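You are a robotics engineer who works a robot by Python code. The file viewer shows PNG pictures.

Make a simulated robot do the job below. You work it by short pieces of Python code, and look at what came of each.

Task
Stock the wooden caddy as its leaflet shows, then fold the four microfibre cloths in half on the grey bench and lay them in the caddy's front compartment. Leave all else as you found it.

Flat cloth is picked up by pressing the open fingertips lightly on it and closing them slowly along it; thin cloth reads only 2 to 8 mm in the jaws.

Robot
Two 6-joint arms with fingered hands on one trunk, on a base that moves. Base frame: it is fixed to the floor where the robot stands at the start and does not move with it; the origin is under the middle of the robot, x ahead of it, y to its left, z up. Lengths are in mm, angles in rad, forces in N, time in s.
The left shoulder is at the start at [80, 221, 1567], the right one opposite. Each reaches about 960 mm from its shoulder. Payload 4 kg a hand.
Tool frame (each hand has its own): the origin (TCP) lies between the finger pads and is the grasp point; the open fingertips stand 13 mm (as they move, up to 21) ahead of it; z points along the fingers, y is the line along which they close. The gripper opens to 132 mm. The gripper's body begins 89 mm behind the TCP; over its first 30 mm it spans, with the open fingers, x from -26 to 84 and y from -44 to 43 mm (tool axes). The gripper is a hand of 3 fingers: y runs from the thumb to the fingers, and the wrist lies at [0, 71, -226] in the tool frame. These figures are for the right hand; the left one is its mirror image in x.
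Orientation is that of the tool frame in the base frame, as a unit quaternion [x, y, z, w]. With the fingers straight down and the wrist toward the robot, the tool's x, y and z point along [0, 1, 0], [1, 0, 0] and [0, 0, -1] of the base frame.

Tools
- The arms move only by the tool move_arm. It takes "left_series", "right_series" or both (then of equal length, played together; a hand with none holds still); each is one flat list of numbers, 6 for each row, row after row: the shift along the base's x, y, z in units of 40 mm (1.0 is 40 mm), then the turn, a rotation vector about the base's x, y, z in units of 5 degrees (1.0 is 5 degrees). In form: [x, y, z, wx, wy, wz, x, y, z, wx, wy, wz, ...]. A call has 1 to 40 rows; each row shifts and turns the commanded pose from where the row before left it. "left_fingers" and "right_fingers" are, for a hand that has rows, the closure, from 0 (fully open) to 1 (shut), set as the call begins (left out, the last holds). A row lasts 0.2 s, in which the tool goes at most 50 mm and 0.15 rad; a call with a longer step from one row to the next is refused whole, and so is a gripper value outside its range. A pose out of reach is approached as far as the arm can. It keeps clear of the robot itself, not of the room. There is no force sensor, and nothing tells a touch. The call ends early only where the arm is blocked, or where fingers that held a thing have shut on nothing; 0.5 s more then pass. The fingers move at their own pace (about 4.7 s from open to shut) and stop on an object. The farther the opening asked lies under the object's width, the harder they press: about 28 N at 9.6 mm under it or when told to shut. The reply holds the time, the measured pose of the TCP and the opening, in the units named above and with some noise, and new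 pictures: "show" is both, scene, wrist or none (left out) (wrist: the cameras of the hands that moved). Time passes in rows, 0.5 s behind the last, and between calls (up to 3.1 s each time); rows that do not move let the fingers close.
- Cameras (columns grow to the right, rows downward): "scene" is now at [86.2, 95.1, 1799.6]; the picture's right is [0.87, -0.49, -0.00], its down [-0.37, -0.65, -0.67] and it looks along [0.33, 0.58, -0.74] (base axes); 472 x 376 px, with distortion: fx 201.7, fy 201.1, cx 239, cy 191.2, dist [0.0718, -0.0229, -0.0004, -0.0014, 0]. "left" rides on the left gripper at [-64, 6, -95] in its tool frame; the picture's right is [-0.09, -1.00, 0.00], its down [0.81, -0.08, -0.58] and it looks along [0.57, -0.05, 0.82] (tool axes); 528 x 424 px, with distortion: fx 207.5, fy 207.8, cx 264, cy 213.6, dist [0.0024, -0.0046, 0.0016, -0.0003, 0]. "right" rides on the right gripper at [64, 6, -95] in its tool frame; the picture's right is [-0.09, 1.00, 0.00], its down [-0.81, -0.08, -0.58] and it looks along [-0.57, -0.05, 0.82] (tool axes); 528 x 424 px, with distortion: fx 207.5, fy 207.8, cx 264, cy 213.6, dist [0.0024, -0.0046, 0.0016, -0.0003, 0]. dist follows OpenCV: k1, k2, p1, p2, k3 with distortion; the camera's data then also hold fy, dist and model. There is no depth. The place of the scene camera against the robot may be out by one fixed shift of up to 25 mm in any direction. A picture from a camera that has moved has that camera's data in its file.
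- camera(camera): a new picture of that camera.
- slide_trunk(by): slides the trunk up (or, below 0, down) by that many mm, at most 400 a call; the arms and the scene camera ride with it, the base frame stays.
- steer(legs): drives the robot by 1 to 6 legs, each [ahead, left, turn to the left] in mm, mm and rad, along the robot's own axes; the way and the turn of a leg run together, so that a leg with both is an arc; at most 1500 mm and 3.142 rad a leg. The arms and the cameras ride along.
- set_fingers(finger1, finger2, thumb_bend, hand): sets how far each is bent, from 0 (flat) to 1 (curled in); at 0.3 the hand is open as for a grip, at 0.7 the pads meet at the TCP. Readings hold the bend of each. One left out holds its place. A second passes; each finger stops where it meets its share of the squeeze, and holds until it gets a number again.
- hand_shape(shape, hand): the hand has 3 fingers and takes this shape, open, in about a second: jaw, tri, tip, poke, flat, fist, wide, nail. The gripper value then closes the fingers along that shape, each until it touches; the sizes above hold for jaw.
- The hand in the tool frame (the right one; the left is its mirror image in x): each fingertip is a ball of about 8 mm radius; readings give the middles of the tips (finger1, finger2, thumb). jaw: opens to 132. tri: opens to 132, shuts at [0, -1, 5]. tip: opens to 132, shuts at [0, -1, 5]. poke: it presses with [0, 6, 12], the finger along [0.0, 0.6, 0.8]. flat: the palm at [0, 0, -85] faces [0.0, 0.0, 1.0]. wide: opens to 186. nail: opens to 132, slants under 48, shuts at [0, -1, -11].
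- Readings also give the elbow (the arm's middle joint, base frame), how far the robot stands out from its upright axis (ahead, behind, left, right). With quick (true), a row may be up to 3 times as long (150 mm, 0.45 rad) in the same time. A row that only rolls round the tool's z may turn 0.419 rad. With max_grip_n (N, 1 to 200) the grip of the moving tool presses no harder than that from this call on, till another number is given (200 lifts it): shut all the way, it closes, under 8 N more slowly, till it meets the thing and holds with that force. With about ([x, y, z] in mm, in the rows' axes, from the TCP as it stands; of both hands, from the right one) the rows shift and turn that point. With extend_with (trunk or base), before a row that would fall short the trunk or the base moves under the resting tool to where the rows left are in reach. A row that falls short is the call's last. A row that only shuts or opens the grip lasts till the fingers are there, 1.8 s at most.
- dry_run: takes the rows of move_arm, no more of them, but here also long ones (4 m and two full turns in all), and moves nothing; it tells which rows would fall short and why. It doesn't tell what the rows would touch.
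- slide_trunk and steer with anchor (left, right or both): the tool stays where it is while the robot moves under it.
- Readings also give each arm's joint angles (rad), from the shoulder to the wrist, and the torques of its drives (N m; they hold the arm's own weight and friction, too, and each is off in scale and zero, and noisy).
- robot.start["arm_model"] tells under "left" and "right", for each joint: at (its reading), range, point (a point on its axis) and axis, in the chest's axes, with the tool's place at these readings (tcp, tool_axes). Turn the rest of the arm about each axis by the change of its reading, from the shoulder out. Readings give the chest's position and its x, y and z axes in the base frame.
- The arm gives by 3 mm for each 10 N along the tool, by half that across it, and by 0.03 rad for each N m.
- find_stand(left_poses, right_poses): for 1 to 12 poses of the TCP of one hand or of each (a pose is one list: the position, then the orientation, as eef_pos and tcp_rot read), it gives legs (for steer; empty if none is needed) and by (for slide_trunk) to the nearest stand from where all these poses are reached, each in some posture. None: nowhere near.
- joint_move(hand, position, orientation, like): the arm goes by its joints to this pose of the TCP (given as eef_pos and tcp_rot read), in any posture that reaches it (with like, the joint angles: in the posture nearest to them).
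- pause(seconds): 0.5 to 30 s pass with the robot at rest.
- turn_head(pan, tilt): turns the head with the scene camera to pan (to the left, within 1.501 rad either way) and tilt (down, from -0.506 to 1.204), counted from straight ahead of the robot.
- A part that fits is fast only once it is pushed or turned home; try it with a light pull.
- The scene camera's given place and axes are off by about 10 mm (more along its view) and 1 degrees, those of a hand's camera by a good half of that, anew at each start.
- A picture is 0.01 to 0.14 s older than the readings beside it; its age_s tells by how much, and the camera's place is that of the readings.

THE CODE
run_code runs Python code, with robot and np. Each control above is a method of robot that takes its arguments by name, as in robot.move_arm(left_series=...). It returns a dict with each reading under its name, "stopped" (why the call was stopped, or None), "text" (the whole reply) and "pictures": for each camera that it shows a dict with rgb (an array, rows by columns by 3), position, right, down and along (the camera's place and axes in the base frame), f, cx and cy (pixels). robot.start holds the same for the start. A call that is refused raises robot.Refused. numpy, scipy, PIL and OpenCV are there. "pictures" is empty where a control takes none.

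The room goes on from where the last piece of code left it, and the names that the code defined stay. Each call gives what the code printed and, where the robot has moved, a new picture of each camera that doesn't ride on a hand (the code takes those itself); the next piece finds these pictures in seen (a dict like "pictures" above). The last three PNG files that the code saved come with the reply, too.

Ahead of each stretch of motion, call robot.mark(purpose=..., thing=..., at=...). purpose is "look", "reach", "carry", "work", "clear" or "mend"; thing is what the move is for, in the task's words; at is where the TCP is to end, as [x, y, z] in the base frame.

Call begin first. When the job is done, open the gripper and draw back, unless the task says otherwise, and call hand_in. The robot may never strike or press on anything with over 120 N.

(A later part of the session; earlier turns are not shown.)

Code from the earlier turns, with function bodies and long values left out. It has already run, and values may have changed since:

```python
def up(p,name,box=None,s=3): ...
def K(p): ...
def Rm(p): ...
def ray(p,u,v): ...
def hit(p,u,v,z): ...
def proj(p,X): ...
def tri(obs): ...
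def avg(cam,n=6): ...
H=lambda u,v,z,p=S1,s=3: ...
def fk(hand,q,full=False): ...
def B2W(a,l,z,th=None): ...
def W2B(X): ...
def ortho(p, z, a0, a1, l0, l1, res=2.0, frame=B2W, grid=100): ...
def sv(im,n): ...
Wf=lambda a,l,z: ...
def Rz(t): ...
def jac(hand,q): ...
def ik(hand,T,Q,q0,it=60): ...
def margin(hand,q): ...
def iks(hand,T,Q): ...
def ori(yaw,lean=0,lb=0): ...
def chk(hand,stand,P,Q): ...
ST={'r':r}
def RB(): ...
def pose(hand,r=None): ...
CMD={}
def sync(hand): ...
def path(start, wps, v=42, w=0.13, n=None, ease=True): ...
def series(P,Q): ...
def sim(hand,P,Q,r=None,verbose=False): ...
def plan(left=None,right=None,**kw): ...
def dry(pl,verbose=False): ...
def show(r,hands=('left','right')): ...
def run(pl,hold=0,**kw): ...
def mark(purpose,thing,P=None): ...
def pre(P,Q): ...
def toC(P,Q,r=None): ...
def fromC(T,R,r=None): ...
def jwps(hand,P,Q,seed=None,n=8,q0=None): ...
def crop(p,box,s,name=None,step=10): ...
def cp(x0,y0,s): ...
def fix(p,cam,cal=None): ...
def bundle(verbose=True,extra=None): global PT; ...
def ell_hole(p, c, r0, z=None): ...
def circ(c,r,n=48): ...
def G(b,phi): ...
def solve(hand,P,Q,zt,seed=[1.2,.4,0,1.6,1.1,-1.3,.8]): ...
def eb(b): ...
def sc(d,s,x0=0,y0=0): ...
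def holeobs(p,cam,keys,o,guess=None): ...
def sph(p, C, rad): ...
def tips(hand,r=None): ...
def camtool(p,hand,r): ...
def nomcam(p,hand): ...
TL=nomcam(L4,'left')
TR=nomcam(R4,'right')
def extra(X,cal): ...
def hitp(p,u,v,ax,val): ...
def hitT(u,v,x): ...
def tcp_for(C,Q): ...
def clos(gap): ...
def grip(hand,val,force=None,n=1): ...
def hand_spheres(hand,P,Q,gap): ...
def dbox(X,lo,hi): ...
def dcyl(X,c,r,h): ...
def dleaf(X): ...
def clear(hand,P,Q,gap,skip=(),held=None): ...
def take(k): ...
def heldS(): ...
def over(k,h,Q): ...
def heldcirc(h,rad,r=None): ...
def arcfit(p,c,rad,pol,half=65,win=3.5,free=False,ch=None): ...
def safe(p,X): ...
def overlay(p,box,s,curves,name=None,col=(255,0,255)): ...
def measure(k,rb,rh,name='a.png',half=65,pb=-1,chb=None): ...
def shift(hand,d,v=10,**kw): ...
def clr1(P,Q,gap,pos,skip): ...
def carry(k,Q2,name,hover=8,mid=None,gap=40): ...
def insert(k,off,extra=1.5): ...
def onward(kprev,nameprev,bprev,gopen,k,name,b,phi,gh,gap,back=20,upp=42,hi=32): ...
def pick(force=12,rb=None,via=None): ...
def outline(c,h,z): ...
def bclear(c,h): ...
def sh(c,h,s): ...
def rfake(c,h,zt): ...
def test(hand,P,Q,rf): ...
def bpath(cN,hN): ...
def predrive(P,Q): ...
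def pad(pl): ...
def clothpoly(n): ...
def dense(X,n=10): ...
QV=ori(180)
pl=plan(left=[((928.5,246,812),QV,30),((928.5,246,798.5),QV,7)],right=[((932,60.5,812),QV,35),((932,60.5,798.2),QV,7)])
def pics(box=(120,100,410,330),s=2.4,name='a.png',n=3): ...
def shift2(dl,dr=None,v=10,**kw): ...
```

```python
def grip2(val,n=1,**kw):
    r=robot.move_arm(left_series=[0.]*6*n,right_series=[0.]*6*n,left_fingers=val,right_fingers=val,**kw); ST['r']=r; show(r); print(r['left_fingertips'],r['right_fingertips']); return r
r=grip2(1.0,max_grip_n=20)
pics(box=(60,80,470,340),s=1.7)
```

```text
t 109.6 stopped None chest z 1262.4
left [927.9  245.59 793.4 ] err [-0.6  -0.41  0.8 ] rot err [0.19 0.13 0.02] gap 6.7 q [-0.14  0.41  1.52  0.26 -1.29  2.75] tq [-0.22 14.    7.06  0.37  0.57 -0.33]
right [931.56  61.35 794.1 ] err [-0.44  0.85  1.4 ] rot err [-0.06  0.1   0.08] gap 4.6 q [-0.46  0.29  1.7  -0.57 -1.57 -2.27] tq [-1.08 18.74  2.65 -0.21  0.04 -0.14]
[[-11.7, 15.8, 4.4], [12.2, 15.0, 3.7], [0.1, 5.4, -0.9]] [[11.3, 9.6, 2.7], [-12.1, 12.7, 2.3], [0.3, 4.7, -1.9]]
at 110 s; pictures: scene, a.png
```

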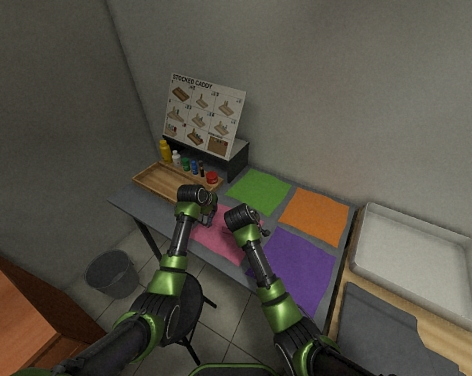

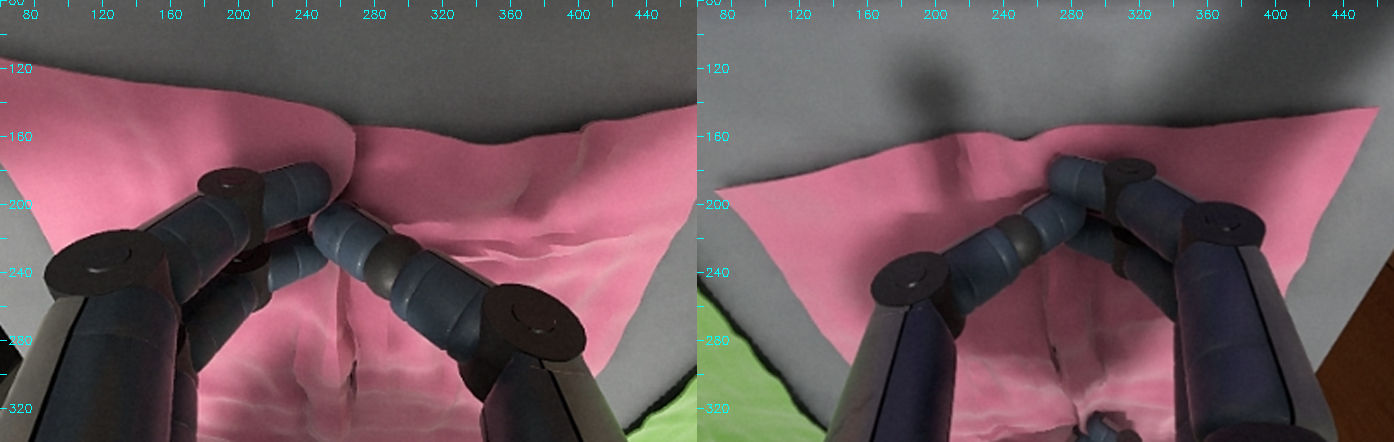

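```python
sv(np.hstack([crop(ST['L'],(190,130,340,330),4.5),crop(ST['R'],(190,130,340,330),4.5)]),'b.png')
r=shift2([0,0,32],v=8); print(r['left_fingertips'],r['right_fingertips'])
pics(box=(0,40,528,400),s=1.4)
```

```text
t 111.1 stopped None chest z 1262.4
left [927.61 245.93 824.6 ] err [-0.89 -0.07  0.  ] rot err [0.19 0.13 0.02] gap 5.8 q [-0.14  0.44  1.58  0.26 -1.36  2.77] tq [ 0.17 15.85  7.48  0.19  0.32 -0.36]
right [931.47  61.39 825.3 ] err [-0.53  0.89  0.6 ] rot err [-0.06  0.1   0.08] gap 1.8 q [-0.46  0.32  1.76 -0.57 -1.64 -2.31] tq [-0.7  21.39  2.69 -0.3   0.35 -0.1 ]
[[-11.7, 15.8, 4.4], [12.2, 15.0, 3.7], [0.1, 5.0, 0.4]] [[12.3, 7.6, 3.6], [-12.0, 11.7, 3.6], [-0.1, 5.3, -0.2]]
at 111 s; pictures: scene, b.png, a.png
```

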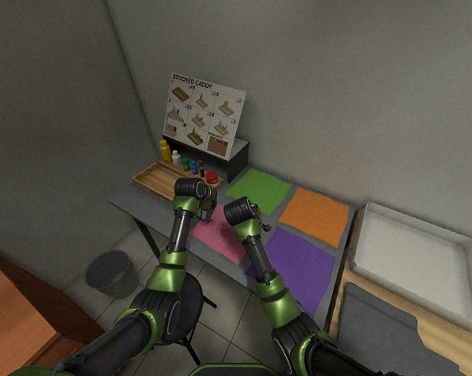

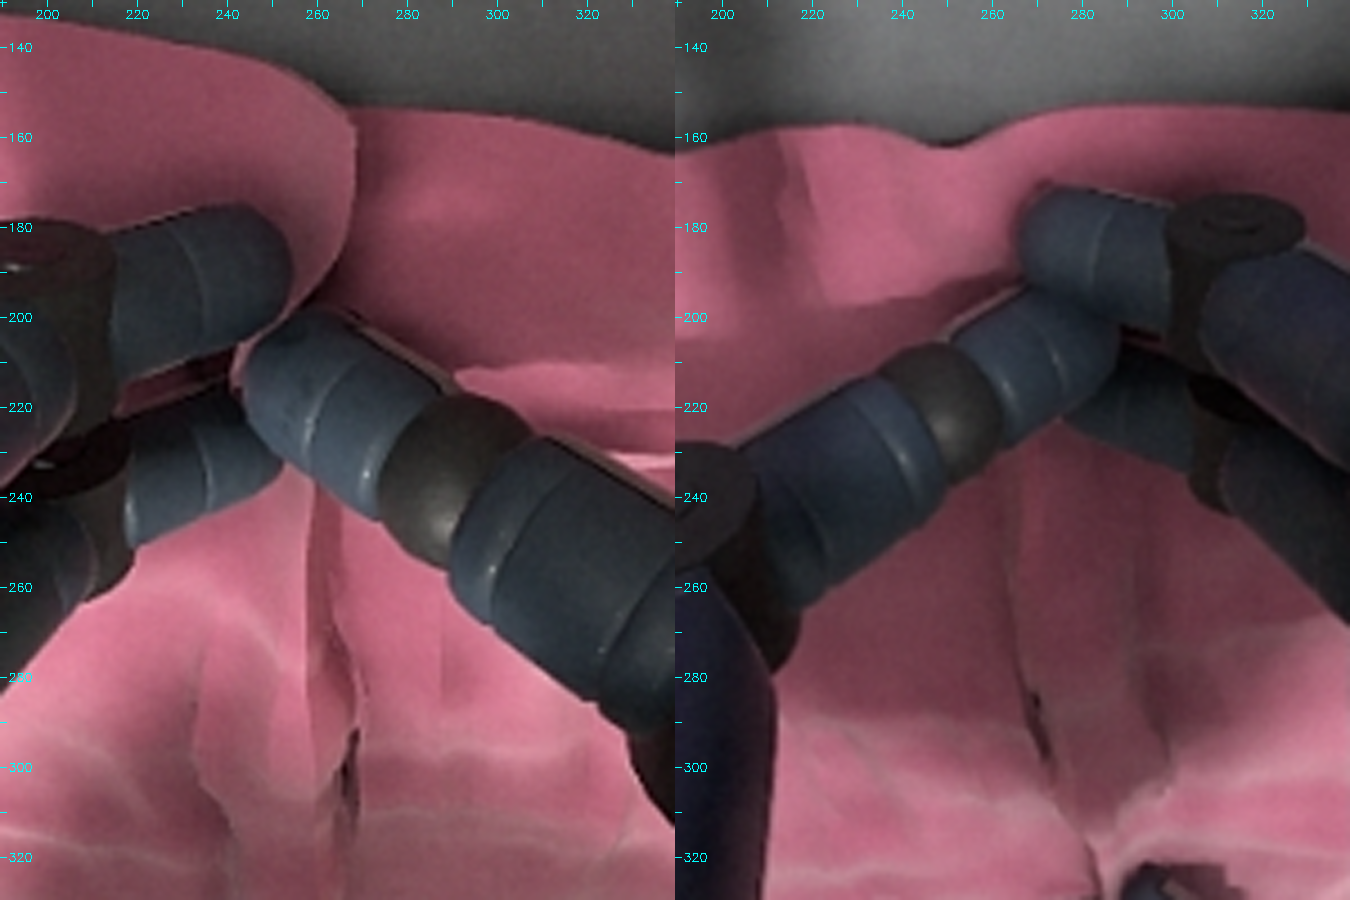

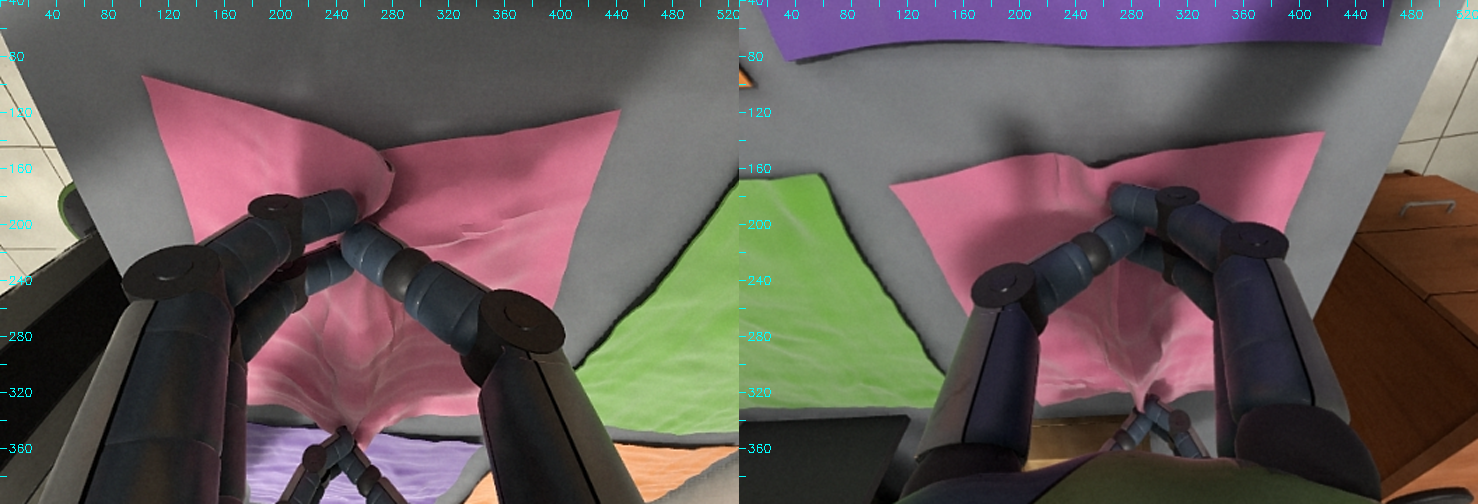

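```python
mark('work','fold the pink cloth',(940,246,930))
pl=plan(left=[((940,247,930),QV,22)],right=[((942,59.5,930),QV,22)]); dry(pl); r=run(pl)
pics(box=(0,40,528,400),s=1.4); S=avg('scene',6); crop(S,(160,150,340,300),6,'b.png');
```

```text
left rows 6 err 0.1 margin 0.17 step 0.05 elbow z 940 end q [-0.14  0.59  1.65  0.25 -1.58  2.83]
right rows 6 err 0.1 margin 0.16 step 0.04 elbow z 920 end q [-0.45  0.48  1.86 -0.59 -1.85 -2.47]
every row is in reach
left fingertips at the last pose, as now bent (base frame): [[744.0, 606.0, 926.0], [754.0, 585.0, 927.0], [759.0, 599.0, 930.0]]
right fingertips at the last pose, as now bent (base frame): [[837.0, 416.0, 927.0], [825.0, 437.0, 927.0], [834.0, 428.0, 931.0]]
t 112.9 stopped None chest z 1262.4
left [939.65 246.8  930.2 ] err [-0.35 -0.2   0.2 ] rot err [0.1  0.06 0.02] gap 5.8 q [-0.14  0.59  1.67  0.25 -1.59  2.84] tq [ 0.58 17.51  7.1   0.22  0.29 -0.34]
right [941.66  60.24 930.6 ] err [-0.34  0.74  0.6 ] rot err [-0.06  0.1   0.08] gap 3.4 q [-0.45  0.47  1.87 -0.59 -1.85 -2.47] tq [-1.34 22.8   2.23 -0.23  0.33 -0.09]
at 113 s; pictures: scene, a.png, b.png
```

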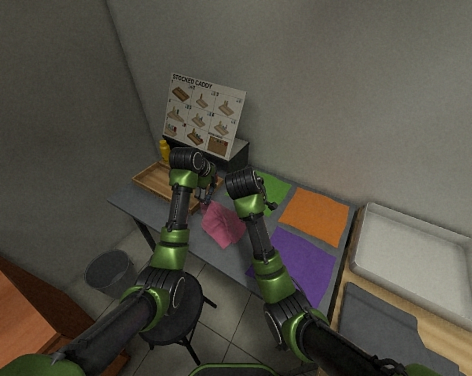

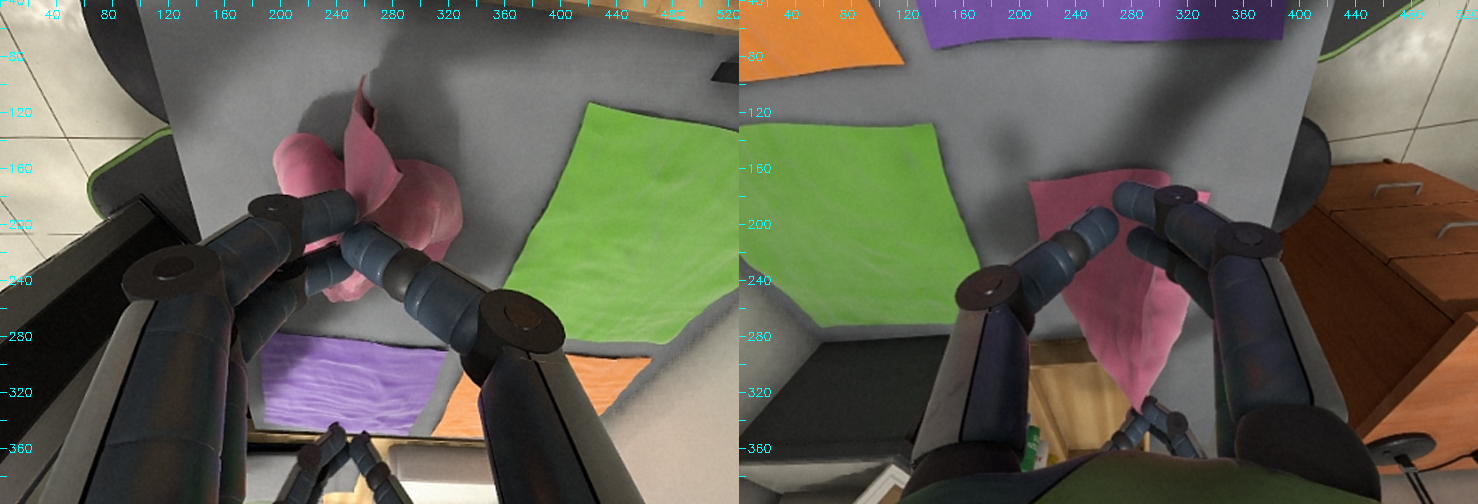

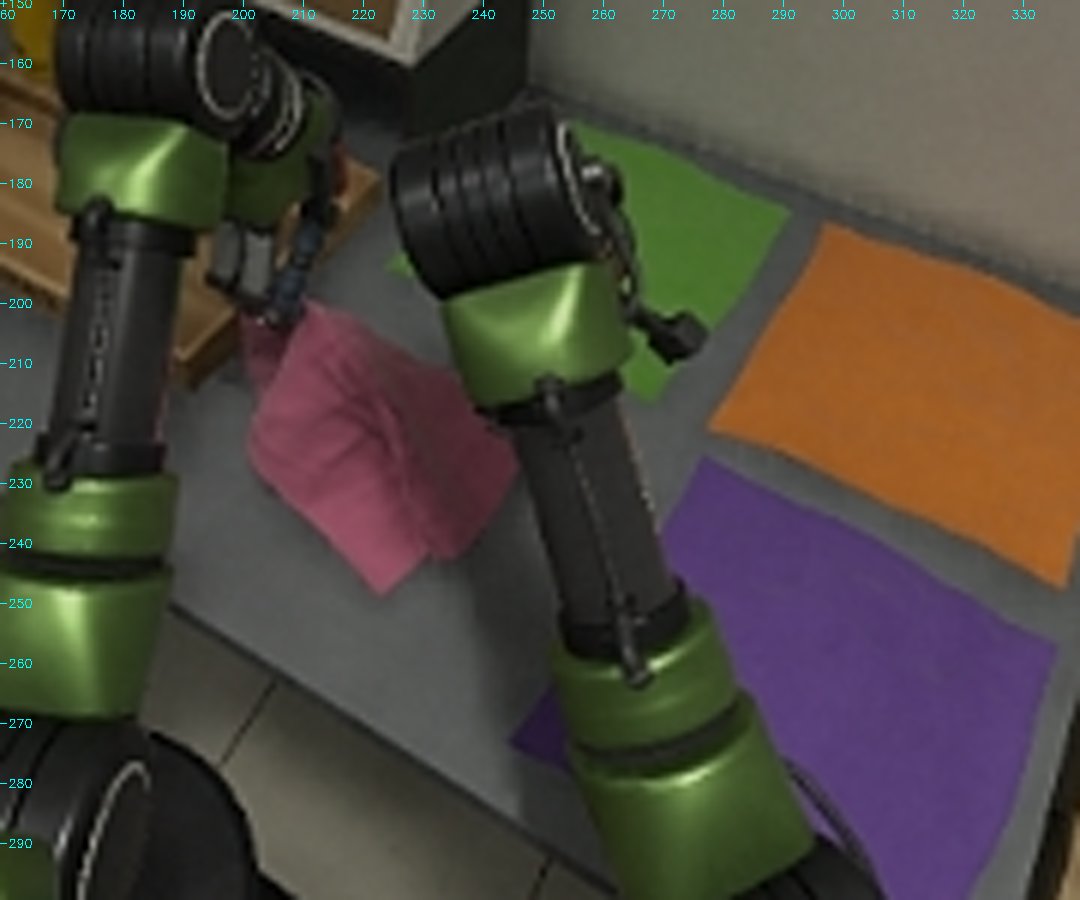

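```python
ST['L']=avg('left',8);ST['R']=avg('right',8);S=avg('scene',12)
print(r['left_fingertips'],r['right_fingertips'],r['left_bend'],r['right_bend'])
TRc=fix(TR,'right');TLc=fix(TL,'left')
def camat(T,P,Q):
    q=dict(T); q['position']=RB()@(np.array(P)+Q@T['position']); q['right'],q['down'],q['along']=(RB()@Q@Rm(T)).T; return q
q=camat(TRc,[931.6,61.4,794.1],QV); print('right corners after closing',W2B(hit(q,71,191.8,784)),W2B(hit(q,461,143.5,784)))
q=camat(TLc,[927.6,245.9,824.6],QV); print('left corners at 30 up',W2B(hit(q,102,53+40,784)),W2B(hit(q,443,118,784)))
sv(np.hstack([crop(ST['L'],(170,70,360,290),3.7),crop(ST['R'],(170,140,360,360),3.7)]),'a.png')
sv(np.hstack([ortho(fix(ST['R'],'right'),784,760,1120,-20,360,.55,grid=50),ortho(fix(S,'scene'),784,760,1120,-20,360,.55,grid=50)]),'b.png')
```

```text
[[-11.7, 15.8, 4.4], [12.2, 15.0, 3.7], [0.1, 5.0, 0.4]] [[11.6, 9.6, 3.4], [-11.7, 15.0, 3.9], [-0.2, -2.2, 2.0]] [0.66, 0.66, 0.71] [0.69, 0.66, 0.71]
right corners after closing [1053.57   46.07  784.  ] [820.2   37.59 784.  ]
left corners at 30 up [832.1  290.14 784.  ] [1024.56  294.77  784.  ]
at 113 s; pictures: a.png, b.png
```

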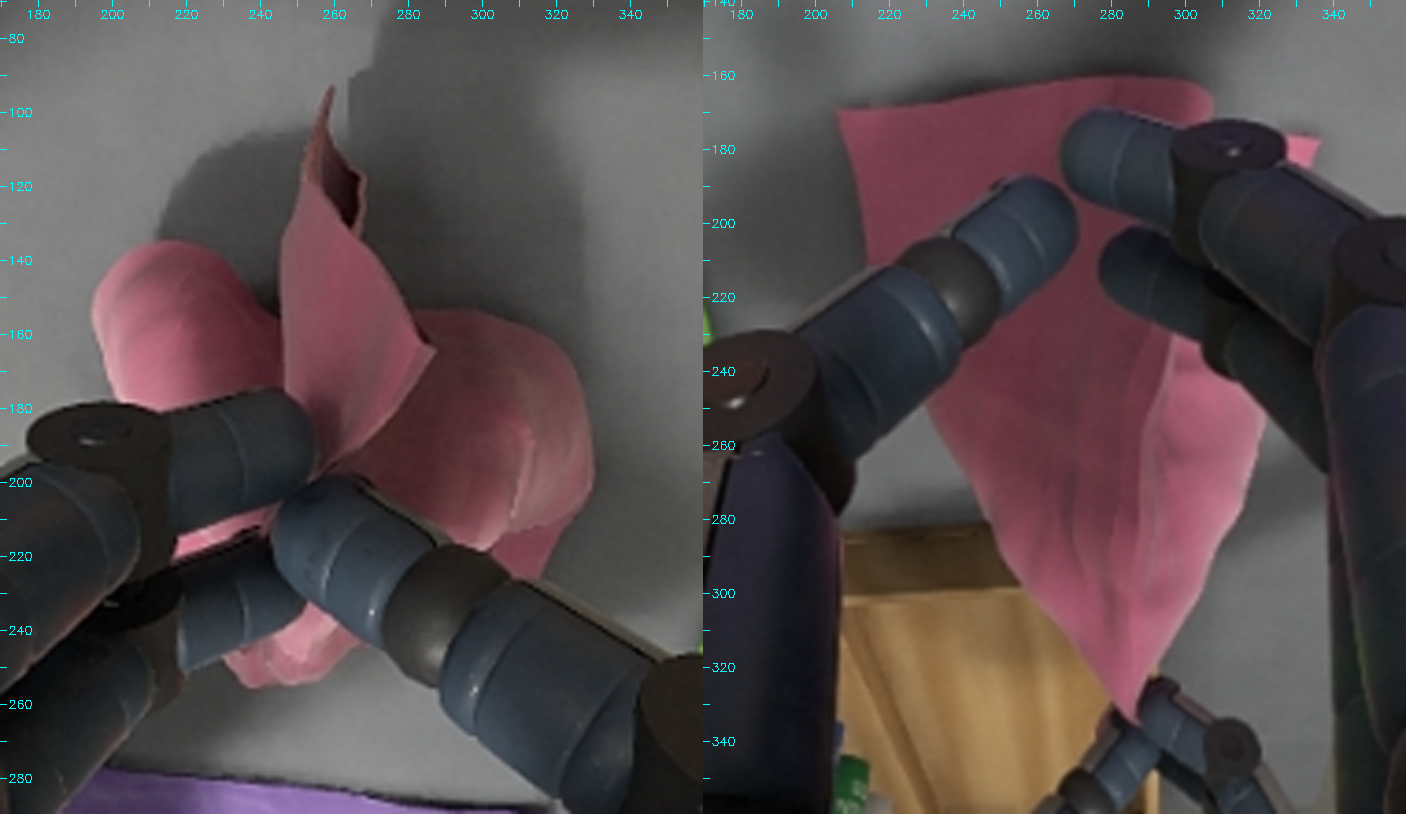

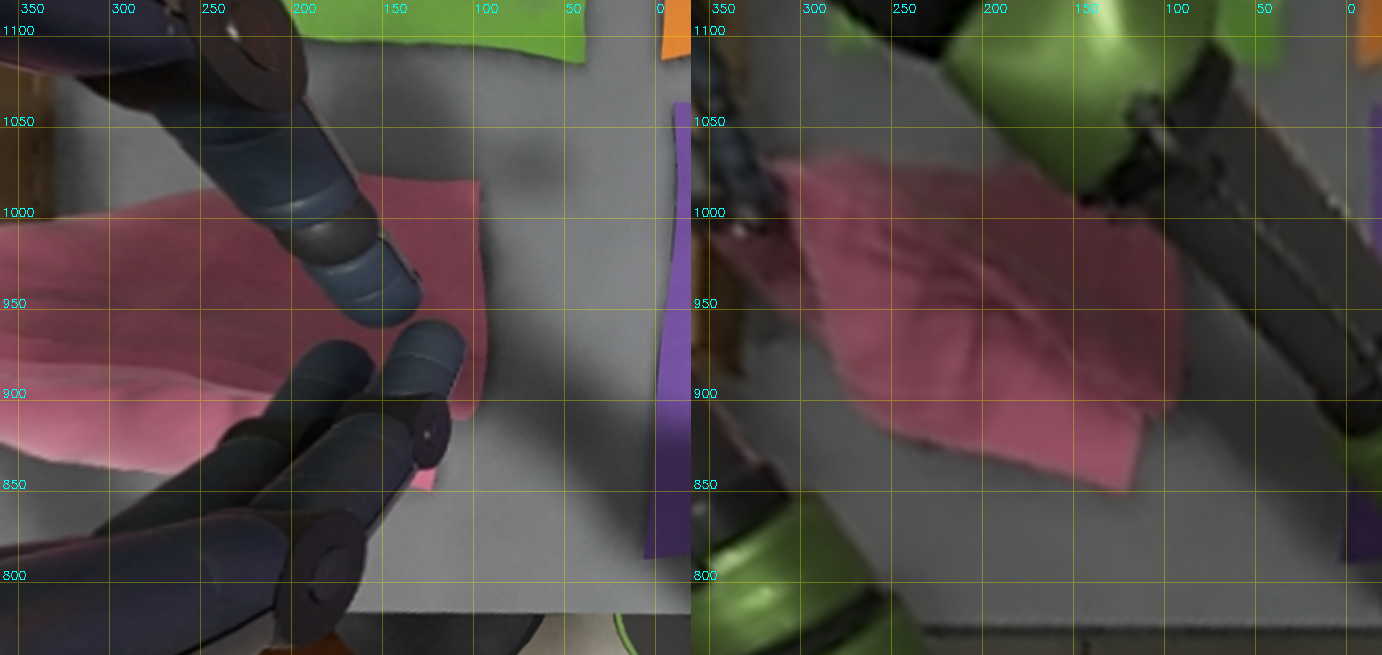

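```python
Ra=fix(ST['R'],'right');Sa=fix(S,'scene');La=fix(ST['L'],'left')
print(W2B(tri([(Ra,306,165),(Sa,235,243)])[0]),W2B(tri([(Ra,336.5,177),(Sa,223.3,249)])[0]))
QM=ori(180,28,90); T_=np.array([903,122,803.])
Pa=T_-QM[:,2]*52
pl=plan(right=[(Pa,QM,25)]); dry(pl)
mark('mend','pink cloth: pinch the slipped end again',T_)
r=run(pl,right_fingers=clos(42),hold=2)
ST['R']=avg('right',8);Rb=fix(ST['R'],'right'); crop(Rb,(100,80,440,380),3.5,'a.png'); crop(Ra,(150,120,400,360),4,'b.png');
```

```text
[892.25  94.92 792.41] [849.88 120.9  784.04]
right rows 5 err 0.0 margin 0.16 step 0.14 elbow z 897 end q [-0.43  0.15  1.99 -0.34 -1.37 -2.06]
every row is in reach
right fingertips at the last pose, as now bent (base frame): [[784.0, 439.0, 838.0], [771.0, 456.0, 850.0], [792.0, 453.0, 846.0]]
t 115.1 stopped None chest z 1262.4
right [902.3   98.39 849.7 ] err [-0.7   0.8   0.79] rot err [0.13 0.17 0.02] gap 41.9 q [-0.43  0.14  2.   -0.34 -1.38 -2.06] tq [-1.1  15.91  3.13 -0.03  0.59 -0.06]
at 115 s; pictures: scene, a.png, b.png
```

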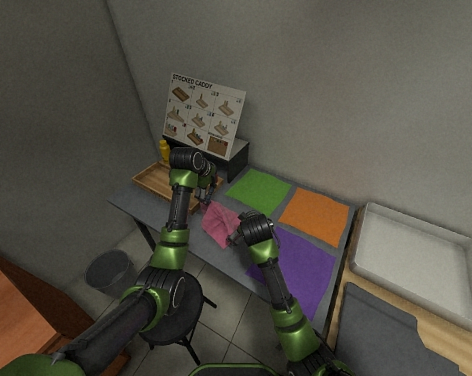

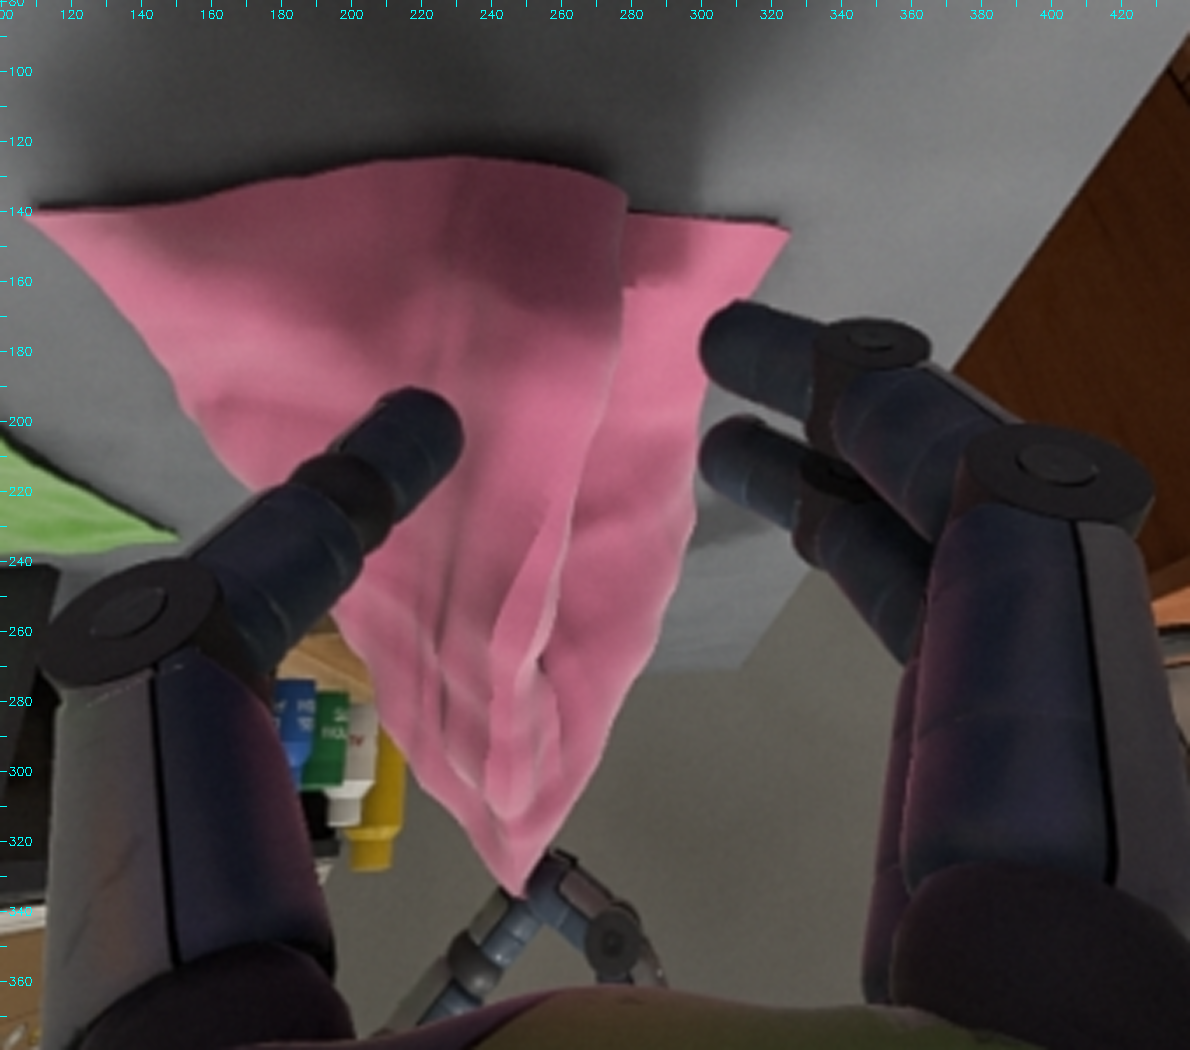

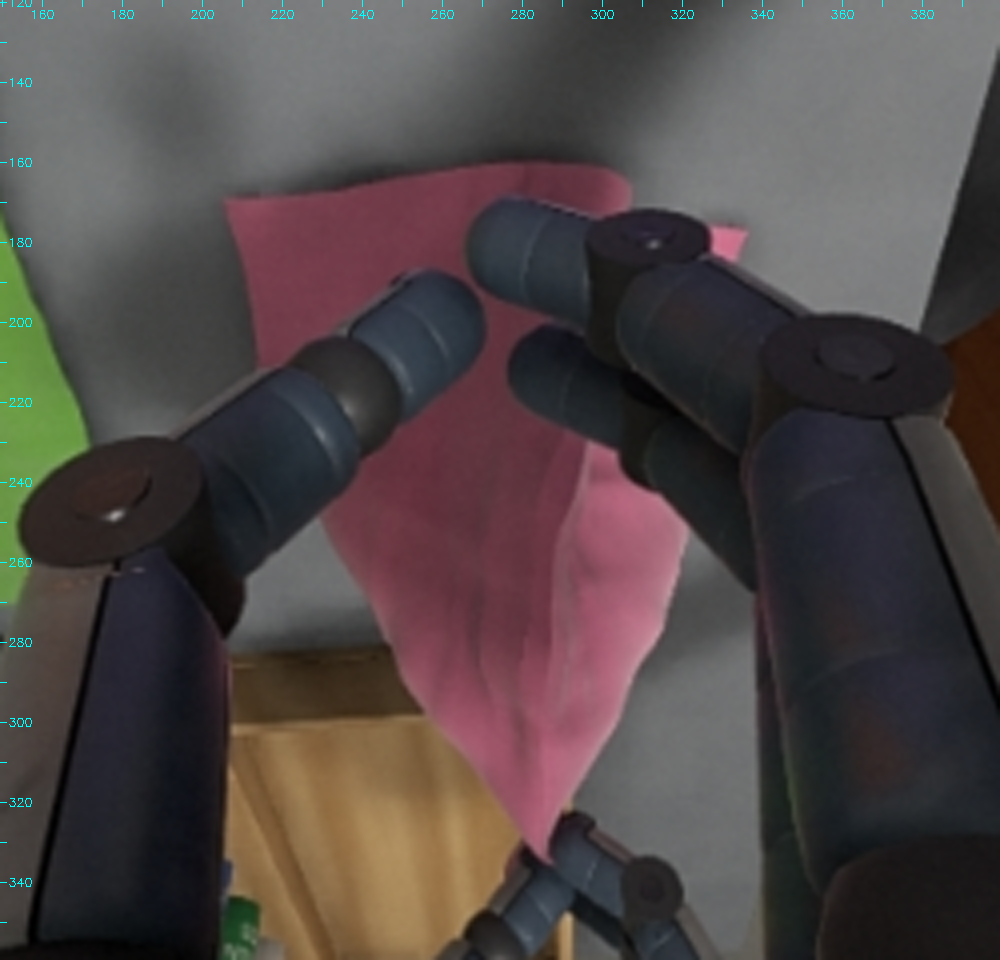

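```python
fb=cp(100,80,3.5);fa=cp(150,120,4)
print('BR',tri([(Ra,*fa(226,198)),(Rb,*fb(26,211))]),W2B(tri([(Ra,*fa(226,198)),(Rb,*fb(26,211))])[0]))
print('FR',W2B(tri([(Ra,*fa(748,229)),(Rb,*fb(791,230))])[0]))
print('fold end',W2B(tri([(Ra,*fa(631,190)),(Rb,*fb(627,196))])[0]))
# edge curve: match along epipolar lines
ea=np.array([fa(*p) for p in [(226,198),(300,194),(380,181),(450,168),(520,161),(580,163),(615,173),(631,190)]])
ea=np.concatenate([np.linspace(ea[i],ea[i+1],20) for i in range(len(ea)-1)])
prev=None;tot=0
for p in [(26,211),(150,206),(250,185),(350,166),(450,157),(530,163),(590,175),(627,196)]:
    rs=[tri([(Ra,*e),(Rb,*fb(*p))]) for e in ea]; X,e=min(rs,key=lambda x:x[1][0]); X=W2B(X)
    if prev is not None: tot+=np.linalg.norm(X-prev)
    prev=X; print(X,e,tot)
```

```text
BR (array([896.86, 494.07, 785.23]), array([0.3, 0.3])) [1019.47   95.63  785.23]
FR [851.3  120.62 788.02]
fold end [890.26 102.02 791.48]
[1017.94   94.76  786.65] [0.07 0.07] 0
[989.1   93.7  790.17] [0.07 0.07] 29.0755710564662
[967.94  93.18 787.52] [0. 0.] 50.406333547476564
[945.66  90.74 788.  ] [0.16 0.16] 72.82716470864331
[924.95  90.14 788.98] [0.12 0.12] 93.57439191054436
[909.3  91.4 791.2] [0.21 0.21] 109.42692851278983
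[897.24  94.83 792.55] [0.11 0.11] 122.0348844199126
[890.26 102.02 791.48] [0.43 0.43] 132.10936170791595
at 115 s; pictures: none, as the robot has not moved
```

```python
T_=np.array([901,125,804.])
pl=plan(right=[(T_,QM,12)],left=[((940,247,918),QV,12)]); r=run(pl)
ST['R']=avg('right',6); crop(ST['R'],(100,60,440,380),3,'a.png');
```

```text
t 116.9 stopped None chest z 1262.4
left [940.01 246.86 918.  ] err [ 0.01 -0.14  0.  ] rot err [0.19 0.13 0.02] gap 5.8 q [-0.14  0.57  1.65  0.25 -1.56  2.83] tq [-0.08 16.38  6.92  0.13  0.45 -0.31]
right [900.46 125.25 804.6 ] err [-0.54  0.25  0.6 ] rot err [0.13 0.17 0.02] gap 41.9 q [-0.47  0.15  1.85 -0.38 -1.26 -1.97] tq [-2.05 15.65  2.77 -0.04  0.6   0.04]
at 117 s; pictures: scene, a.png
```

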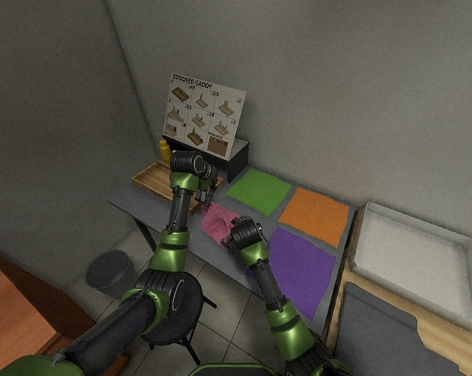

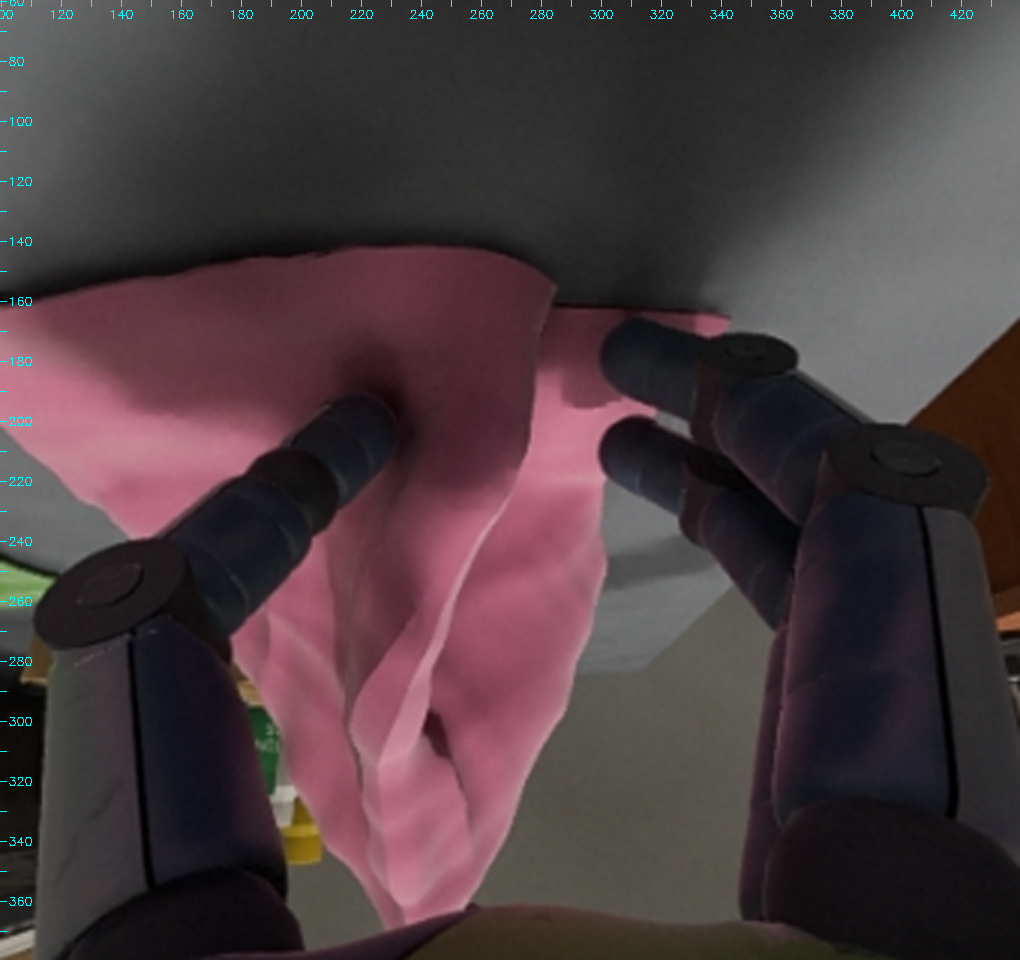

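```python
pl=plan(right=[(T_+[8,0,-.5],QM,1.2)],ease=False); r=run(pl,hold=4,right_fingers=1.0,max_grip_n=200); print(r['right_fingertips'])
ST['R']=avg('right',6); crop(ST['R'],(100,60,440,380),3,'a.png');
```

```text
t 119.4 stopped None chest z 1262.4
right [907.92 126.37 803.6 ] err [-1.08  1.37  0.1 ] rot err [0.13 0.17 0.02] gap 0.0 q [-0.46  0.16  1.83 -0.37 -1.25 -1.98] tq [-1.04 16.14  3.75 -0.08  0.4   0.03]
[[12.5, 5.2, 5.4], [-11.9, 4.2, 6.2], [0.2, -7.8, 3.7]]
at 120 s; pictures: scene, a.png
```

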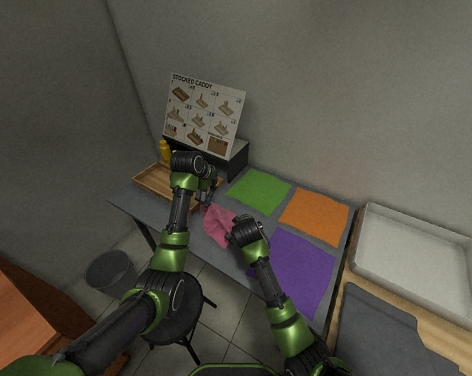

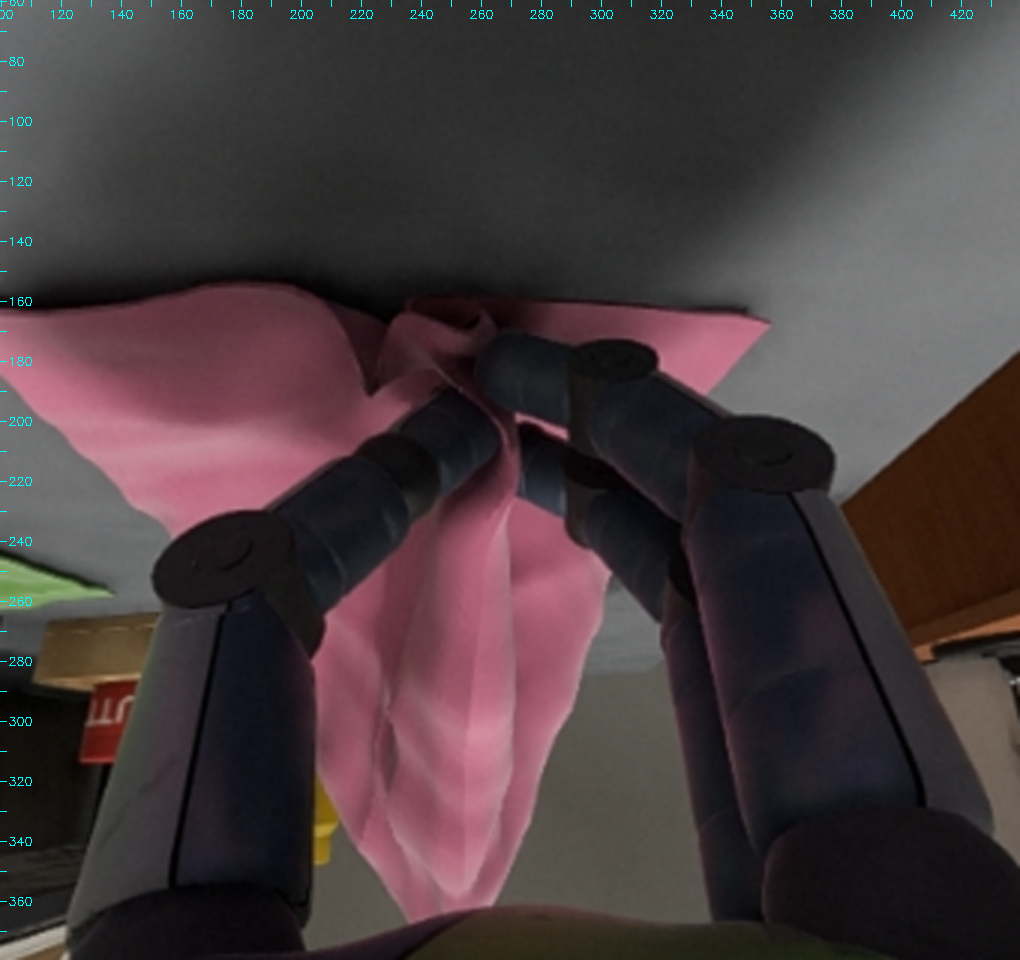

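```python
pl=plan(right=[((915,108,828),ori(180,24,90),14),((928,84,872),ori(180,14,90),18),((940,76,926),ori(180,5,90),18)],left=[((940,247,926),QV,12)]); dry(pl); r=run(pl); print(r['right_fingertips'])
def look(name='b.png',box=(160,150,340,300)):
    pics(box=(0,40,528,400),s=1.4); ST['S']=avg('scene',6); crop(ST['S'],box,5,name)
look()
```

```text
left rows 10 err 0.0 margin 0.17 step 0.01 elbow z 969 end q [-0.14  0.59  1.65  0.25 -1.57  2.83]
right rows 10 err 0.1 margin 0.21 step 0.08 elbow z 899 end q [-0.45  0.46  1.86 -0.54 -1.8  -2.39]
every row is in reach
left fingertips at the last pose, as now bent (base frame): [[744.0, 606.0, 922.0], [754.0, 585.0, 923.0], [759.0, 599.0, 926.0]]
right fingertips at the last pose, as now bent (base frame): [[831.0, 432.0, 920.0], [822.0, 455.0, 920.0], [838.0, 449.0, 922.0]]
t 122.5 stopped None chest z 1262.4
left [939.54 247.29 925.7 ] err [-0.46  0.29 -0.3 ] rot err [0.1  0.06 0.02] gap 5.8 q [-0.14  0.58  1.66  0.25 -1.58  2.83] tq [ 1.1  17.3   6.93 -0.09  0.43 -0.49]
right [938.77  77.19 926.2 ] err [-1.23  1.19  0.2 ] rot err [0.15 0.08 0.12] gap 0.0 q [-0.45  0.46  1.88 -0.54 -1.8  -2.4 ] tq [-0.31 22.15  1.99 -0.25  0.13 -0.21]
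[[11.6, 3.3, 5.0], [-11.9, 4.2, 6.2], [0.3, -7.1, 3.9]]
at 123 s; pictures: scene, a.png, b.png
```

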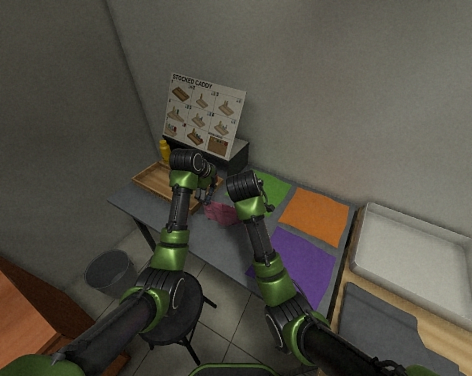

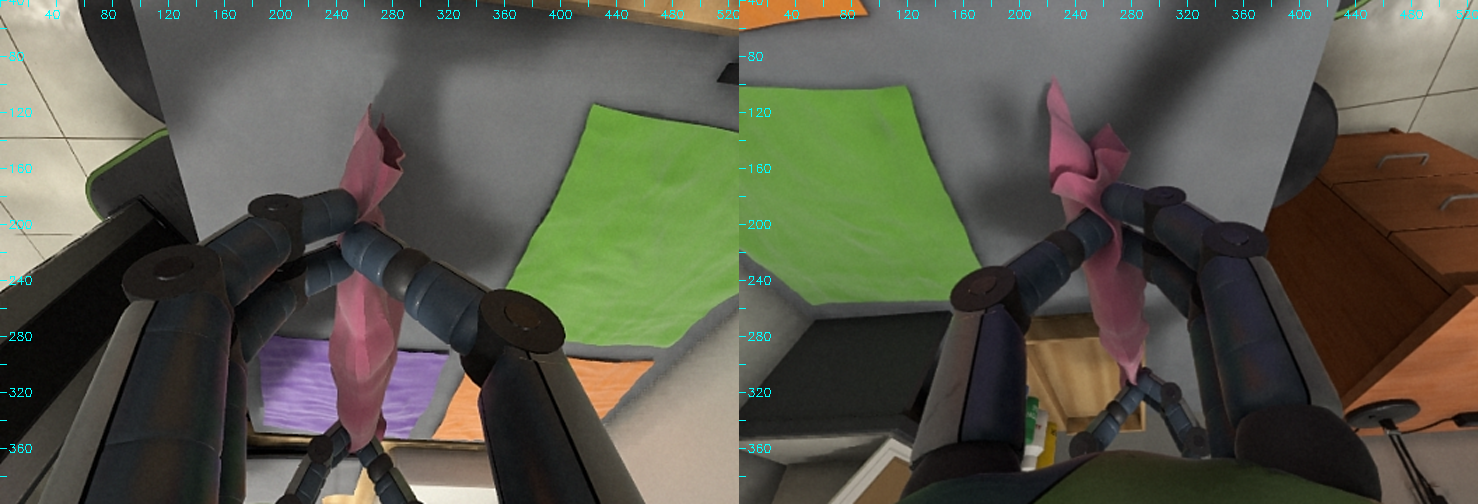

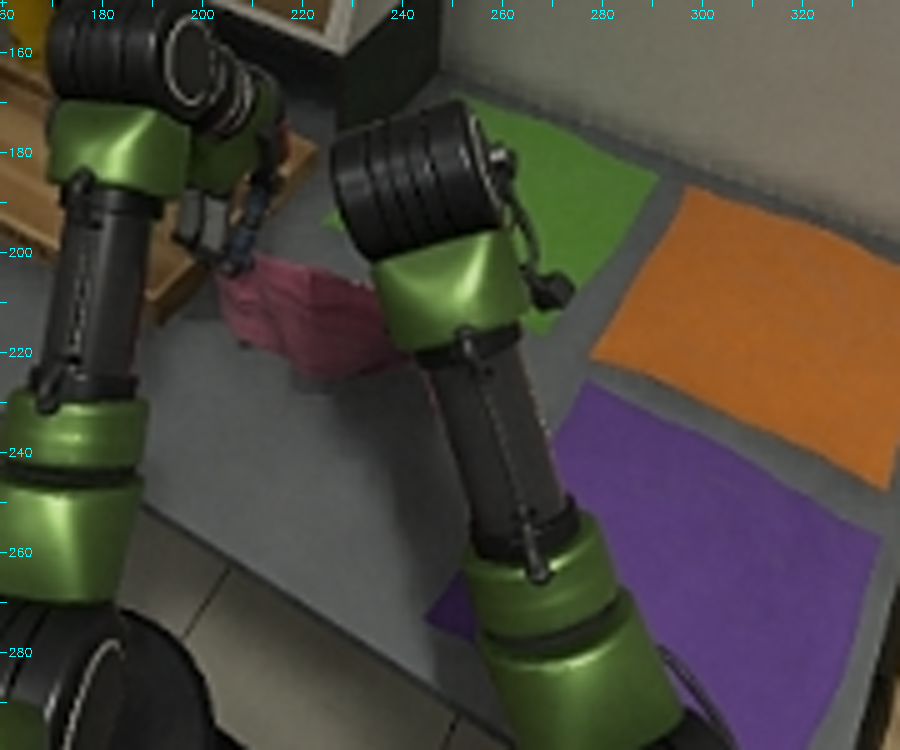

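```python
def drape(a0,z0,pts,ll,lr,Ql,Qr,v=18):
    return plan(left=[((a,ll,z),Ql,v) for a,z in pts],right=[((a,lr,z),Qr,v) for a,z in pts])
mark('work','lay the pink cloth down folded',(815,249,802))
pl=drape(940,926,[(928,906),(895,880),(850,835),(815,802)],249,74,QV,ori(180,3,90)); dry(pl); r=run(pl)
look()
```

```text
left rows 11 err 0.1 margin 0.17 step 0.04 elbow z 900 end q [-0.02  0.17  1.89  0.33 -1.44  2.68]
right rows 11 err 0.1 margin 0.21 step 0.04 elbow z 900 end q [-0.7   0.18  1.88 -0.65 -1.71 -2.09]
every row is in reach
left fingertips at the last pose, as now bent (base frame): [[628.0, 558.0, 798.0], [639.0, 537.0, 799.0], [643.0, 551.0, 802.0]]
right fingertips at the last pose, as now bent (base frame): [[718.0, 381.0, 797.0], [708.0, 403.0, 796.0], [723.0, 396.0, 798.0]]
t 125.9 stopped None chest z 1262.4
left [813.86 249.14 802.  ] err [-1.14  0.14  0.  ] rot err [ 0.16 -0.03  0.02] gap 5.8 q [-0.02  0.17  1.9   0.32 -1.44  2.69] tq [ 1.65 10.12  7.58 -0.4   0.53 -0.61]
right [813.76  75.81 801.9 ] err [-1.24  1.81 -0.1 ] rot err [-0.01  0.04  0.18] gap 0.0 q [-0.7   0.18  1.89 -0.65 -1.71 -2.09] tq [-0.68 14.25  2.39 -0.57 -0.05 -0.18]
at 126 s; pictures: scene, a.png, b.png
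```

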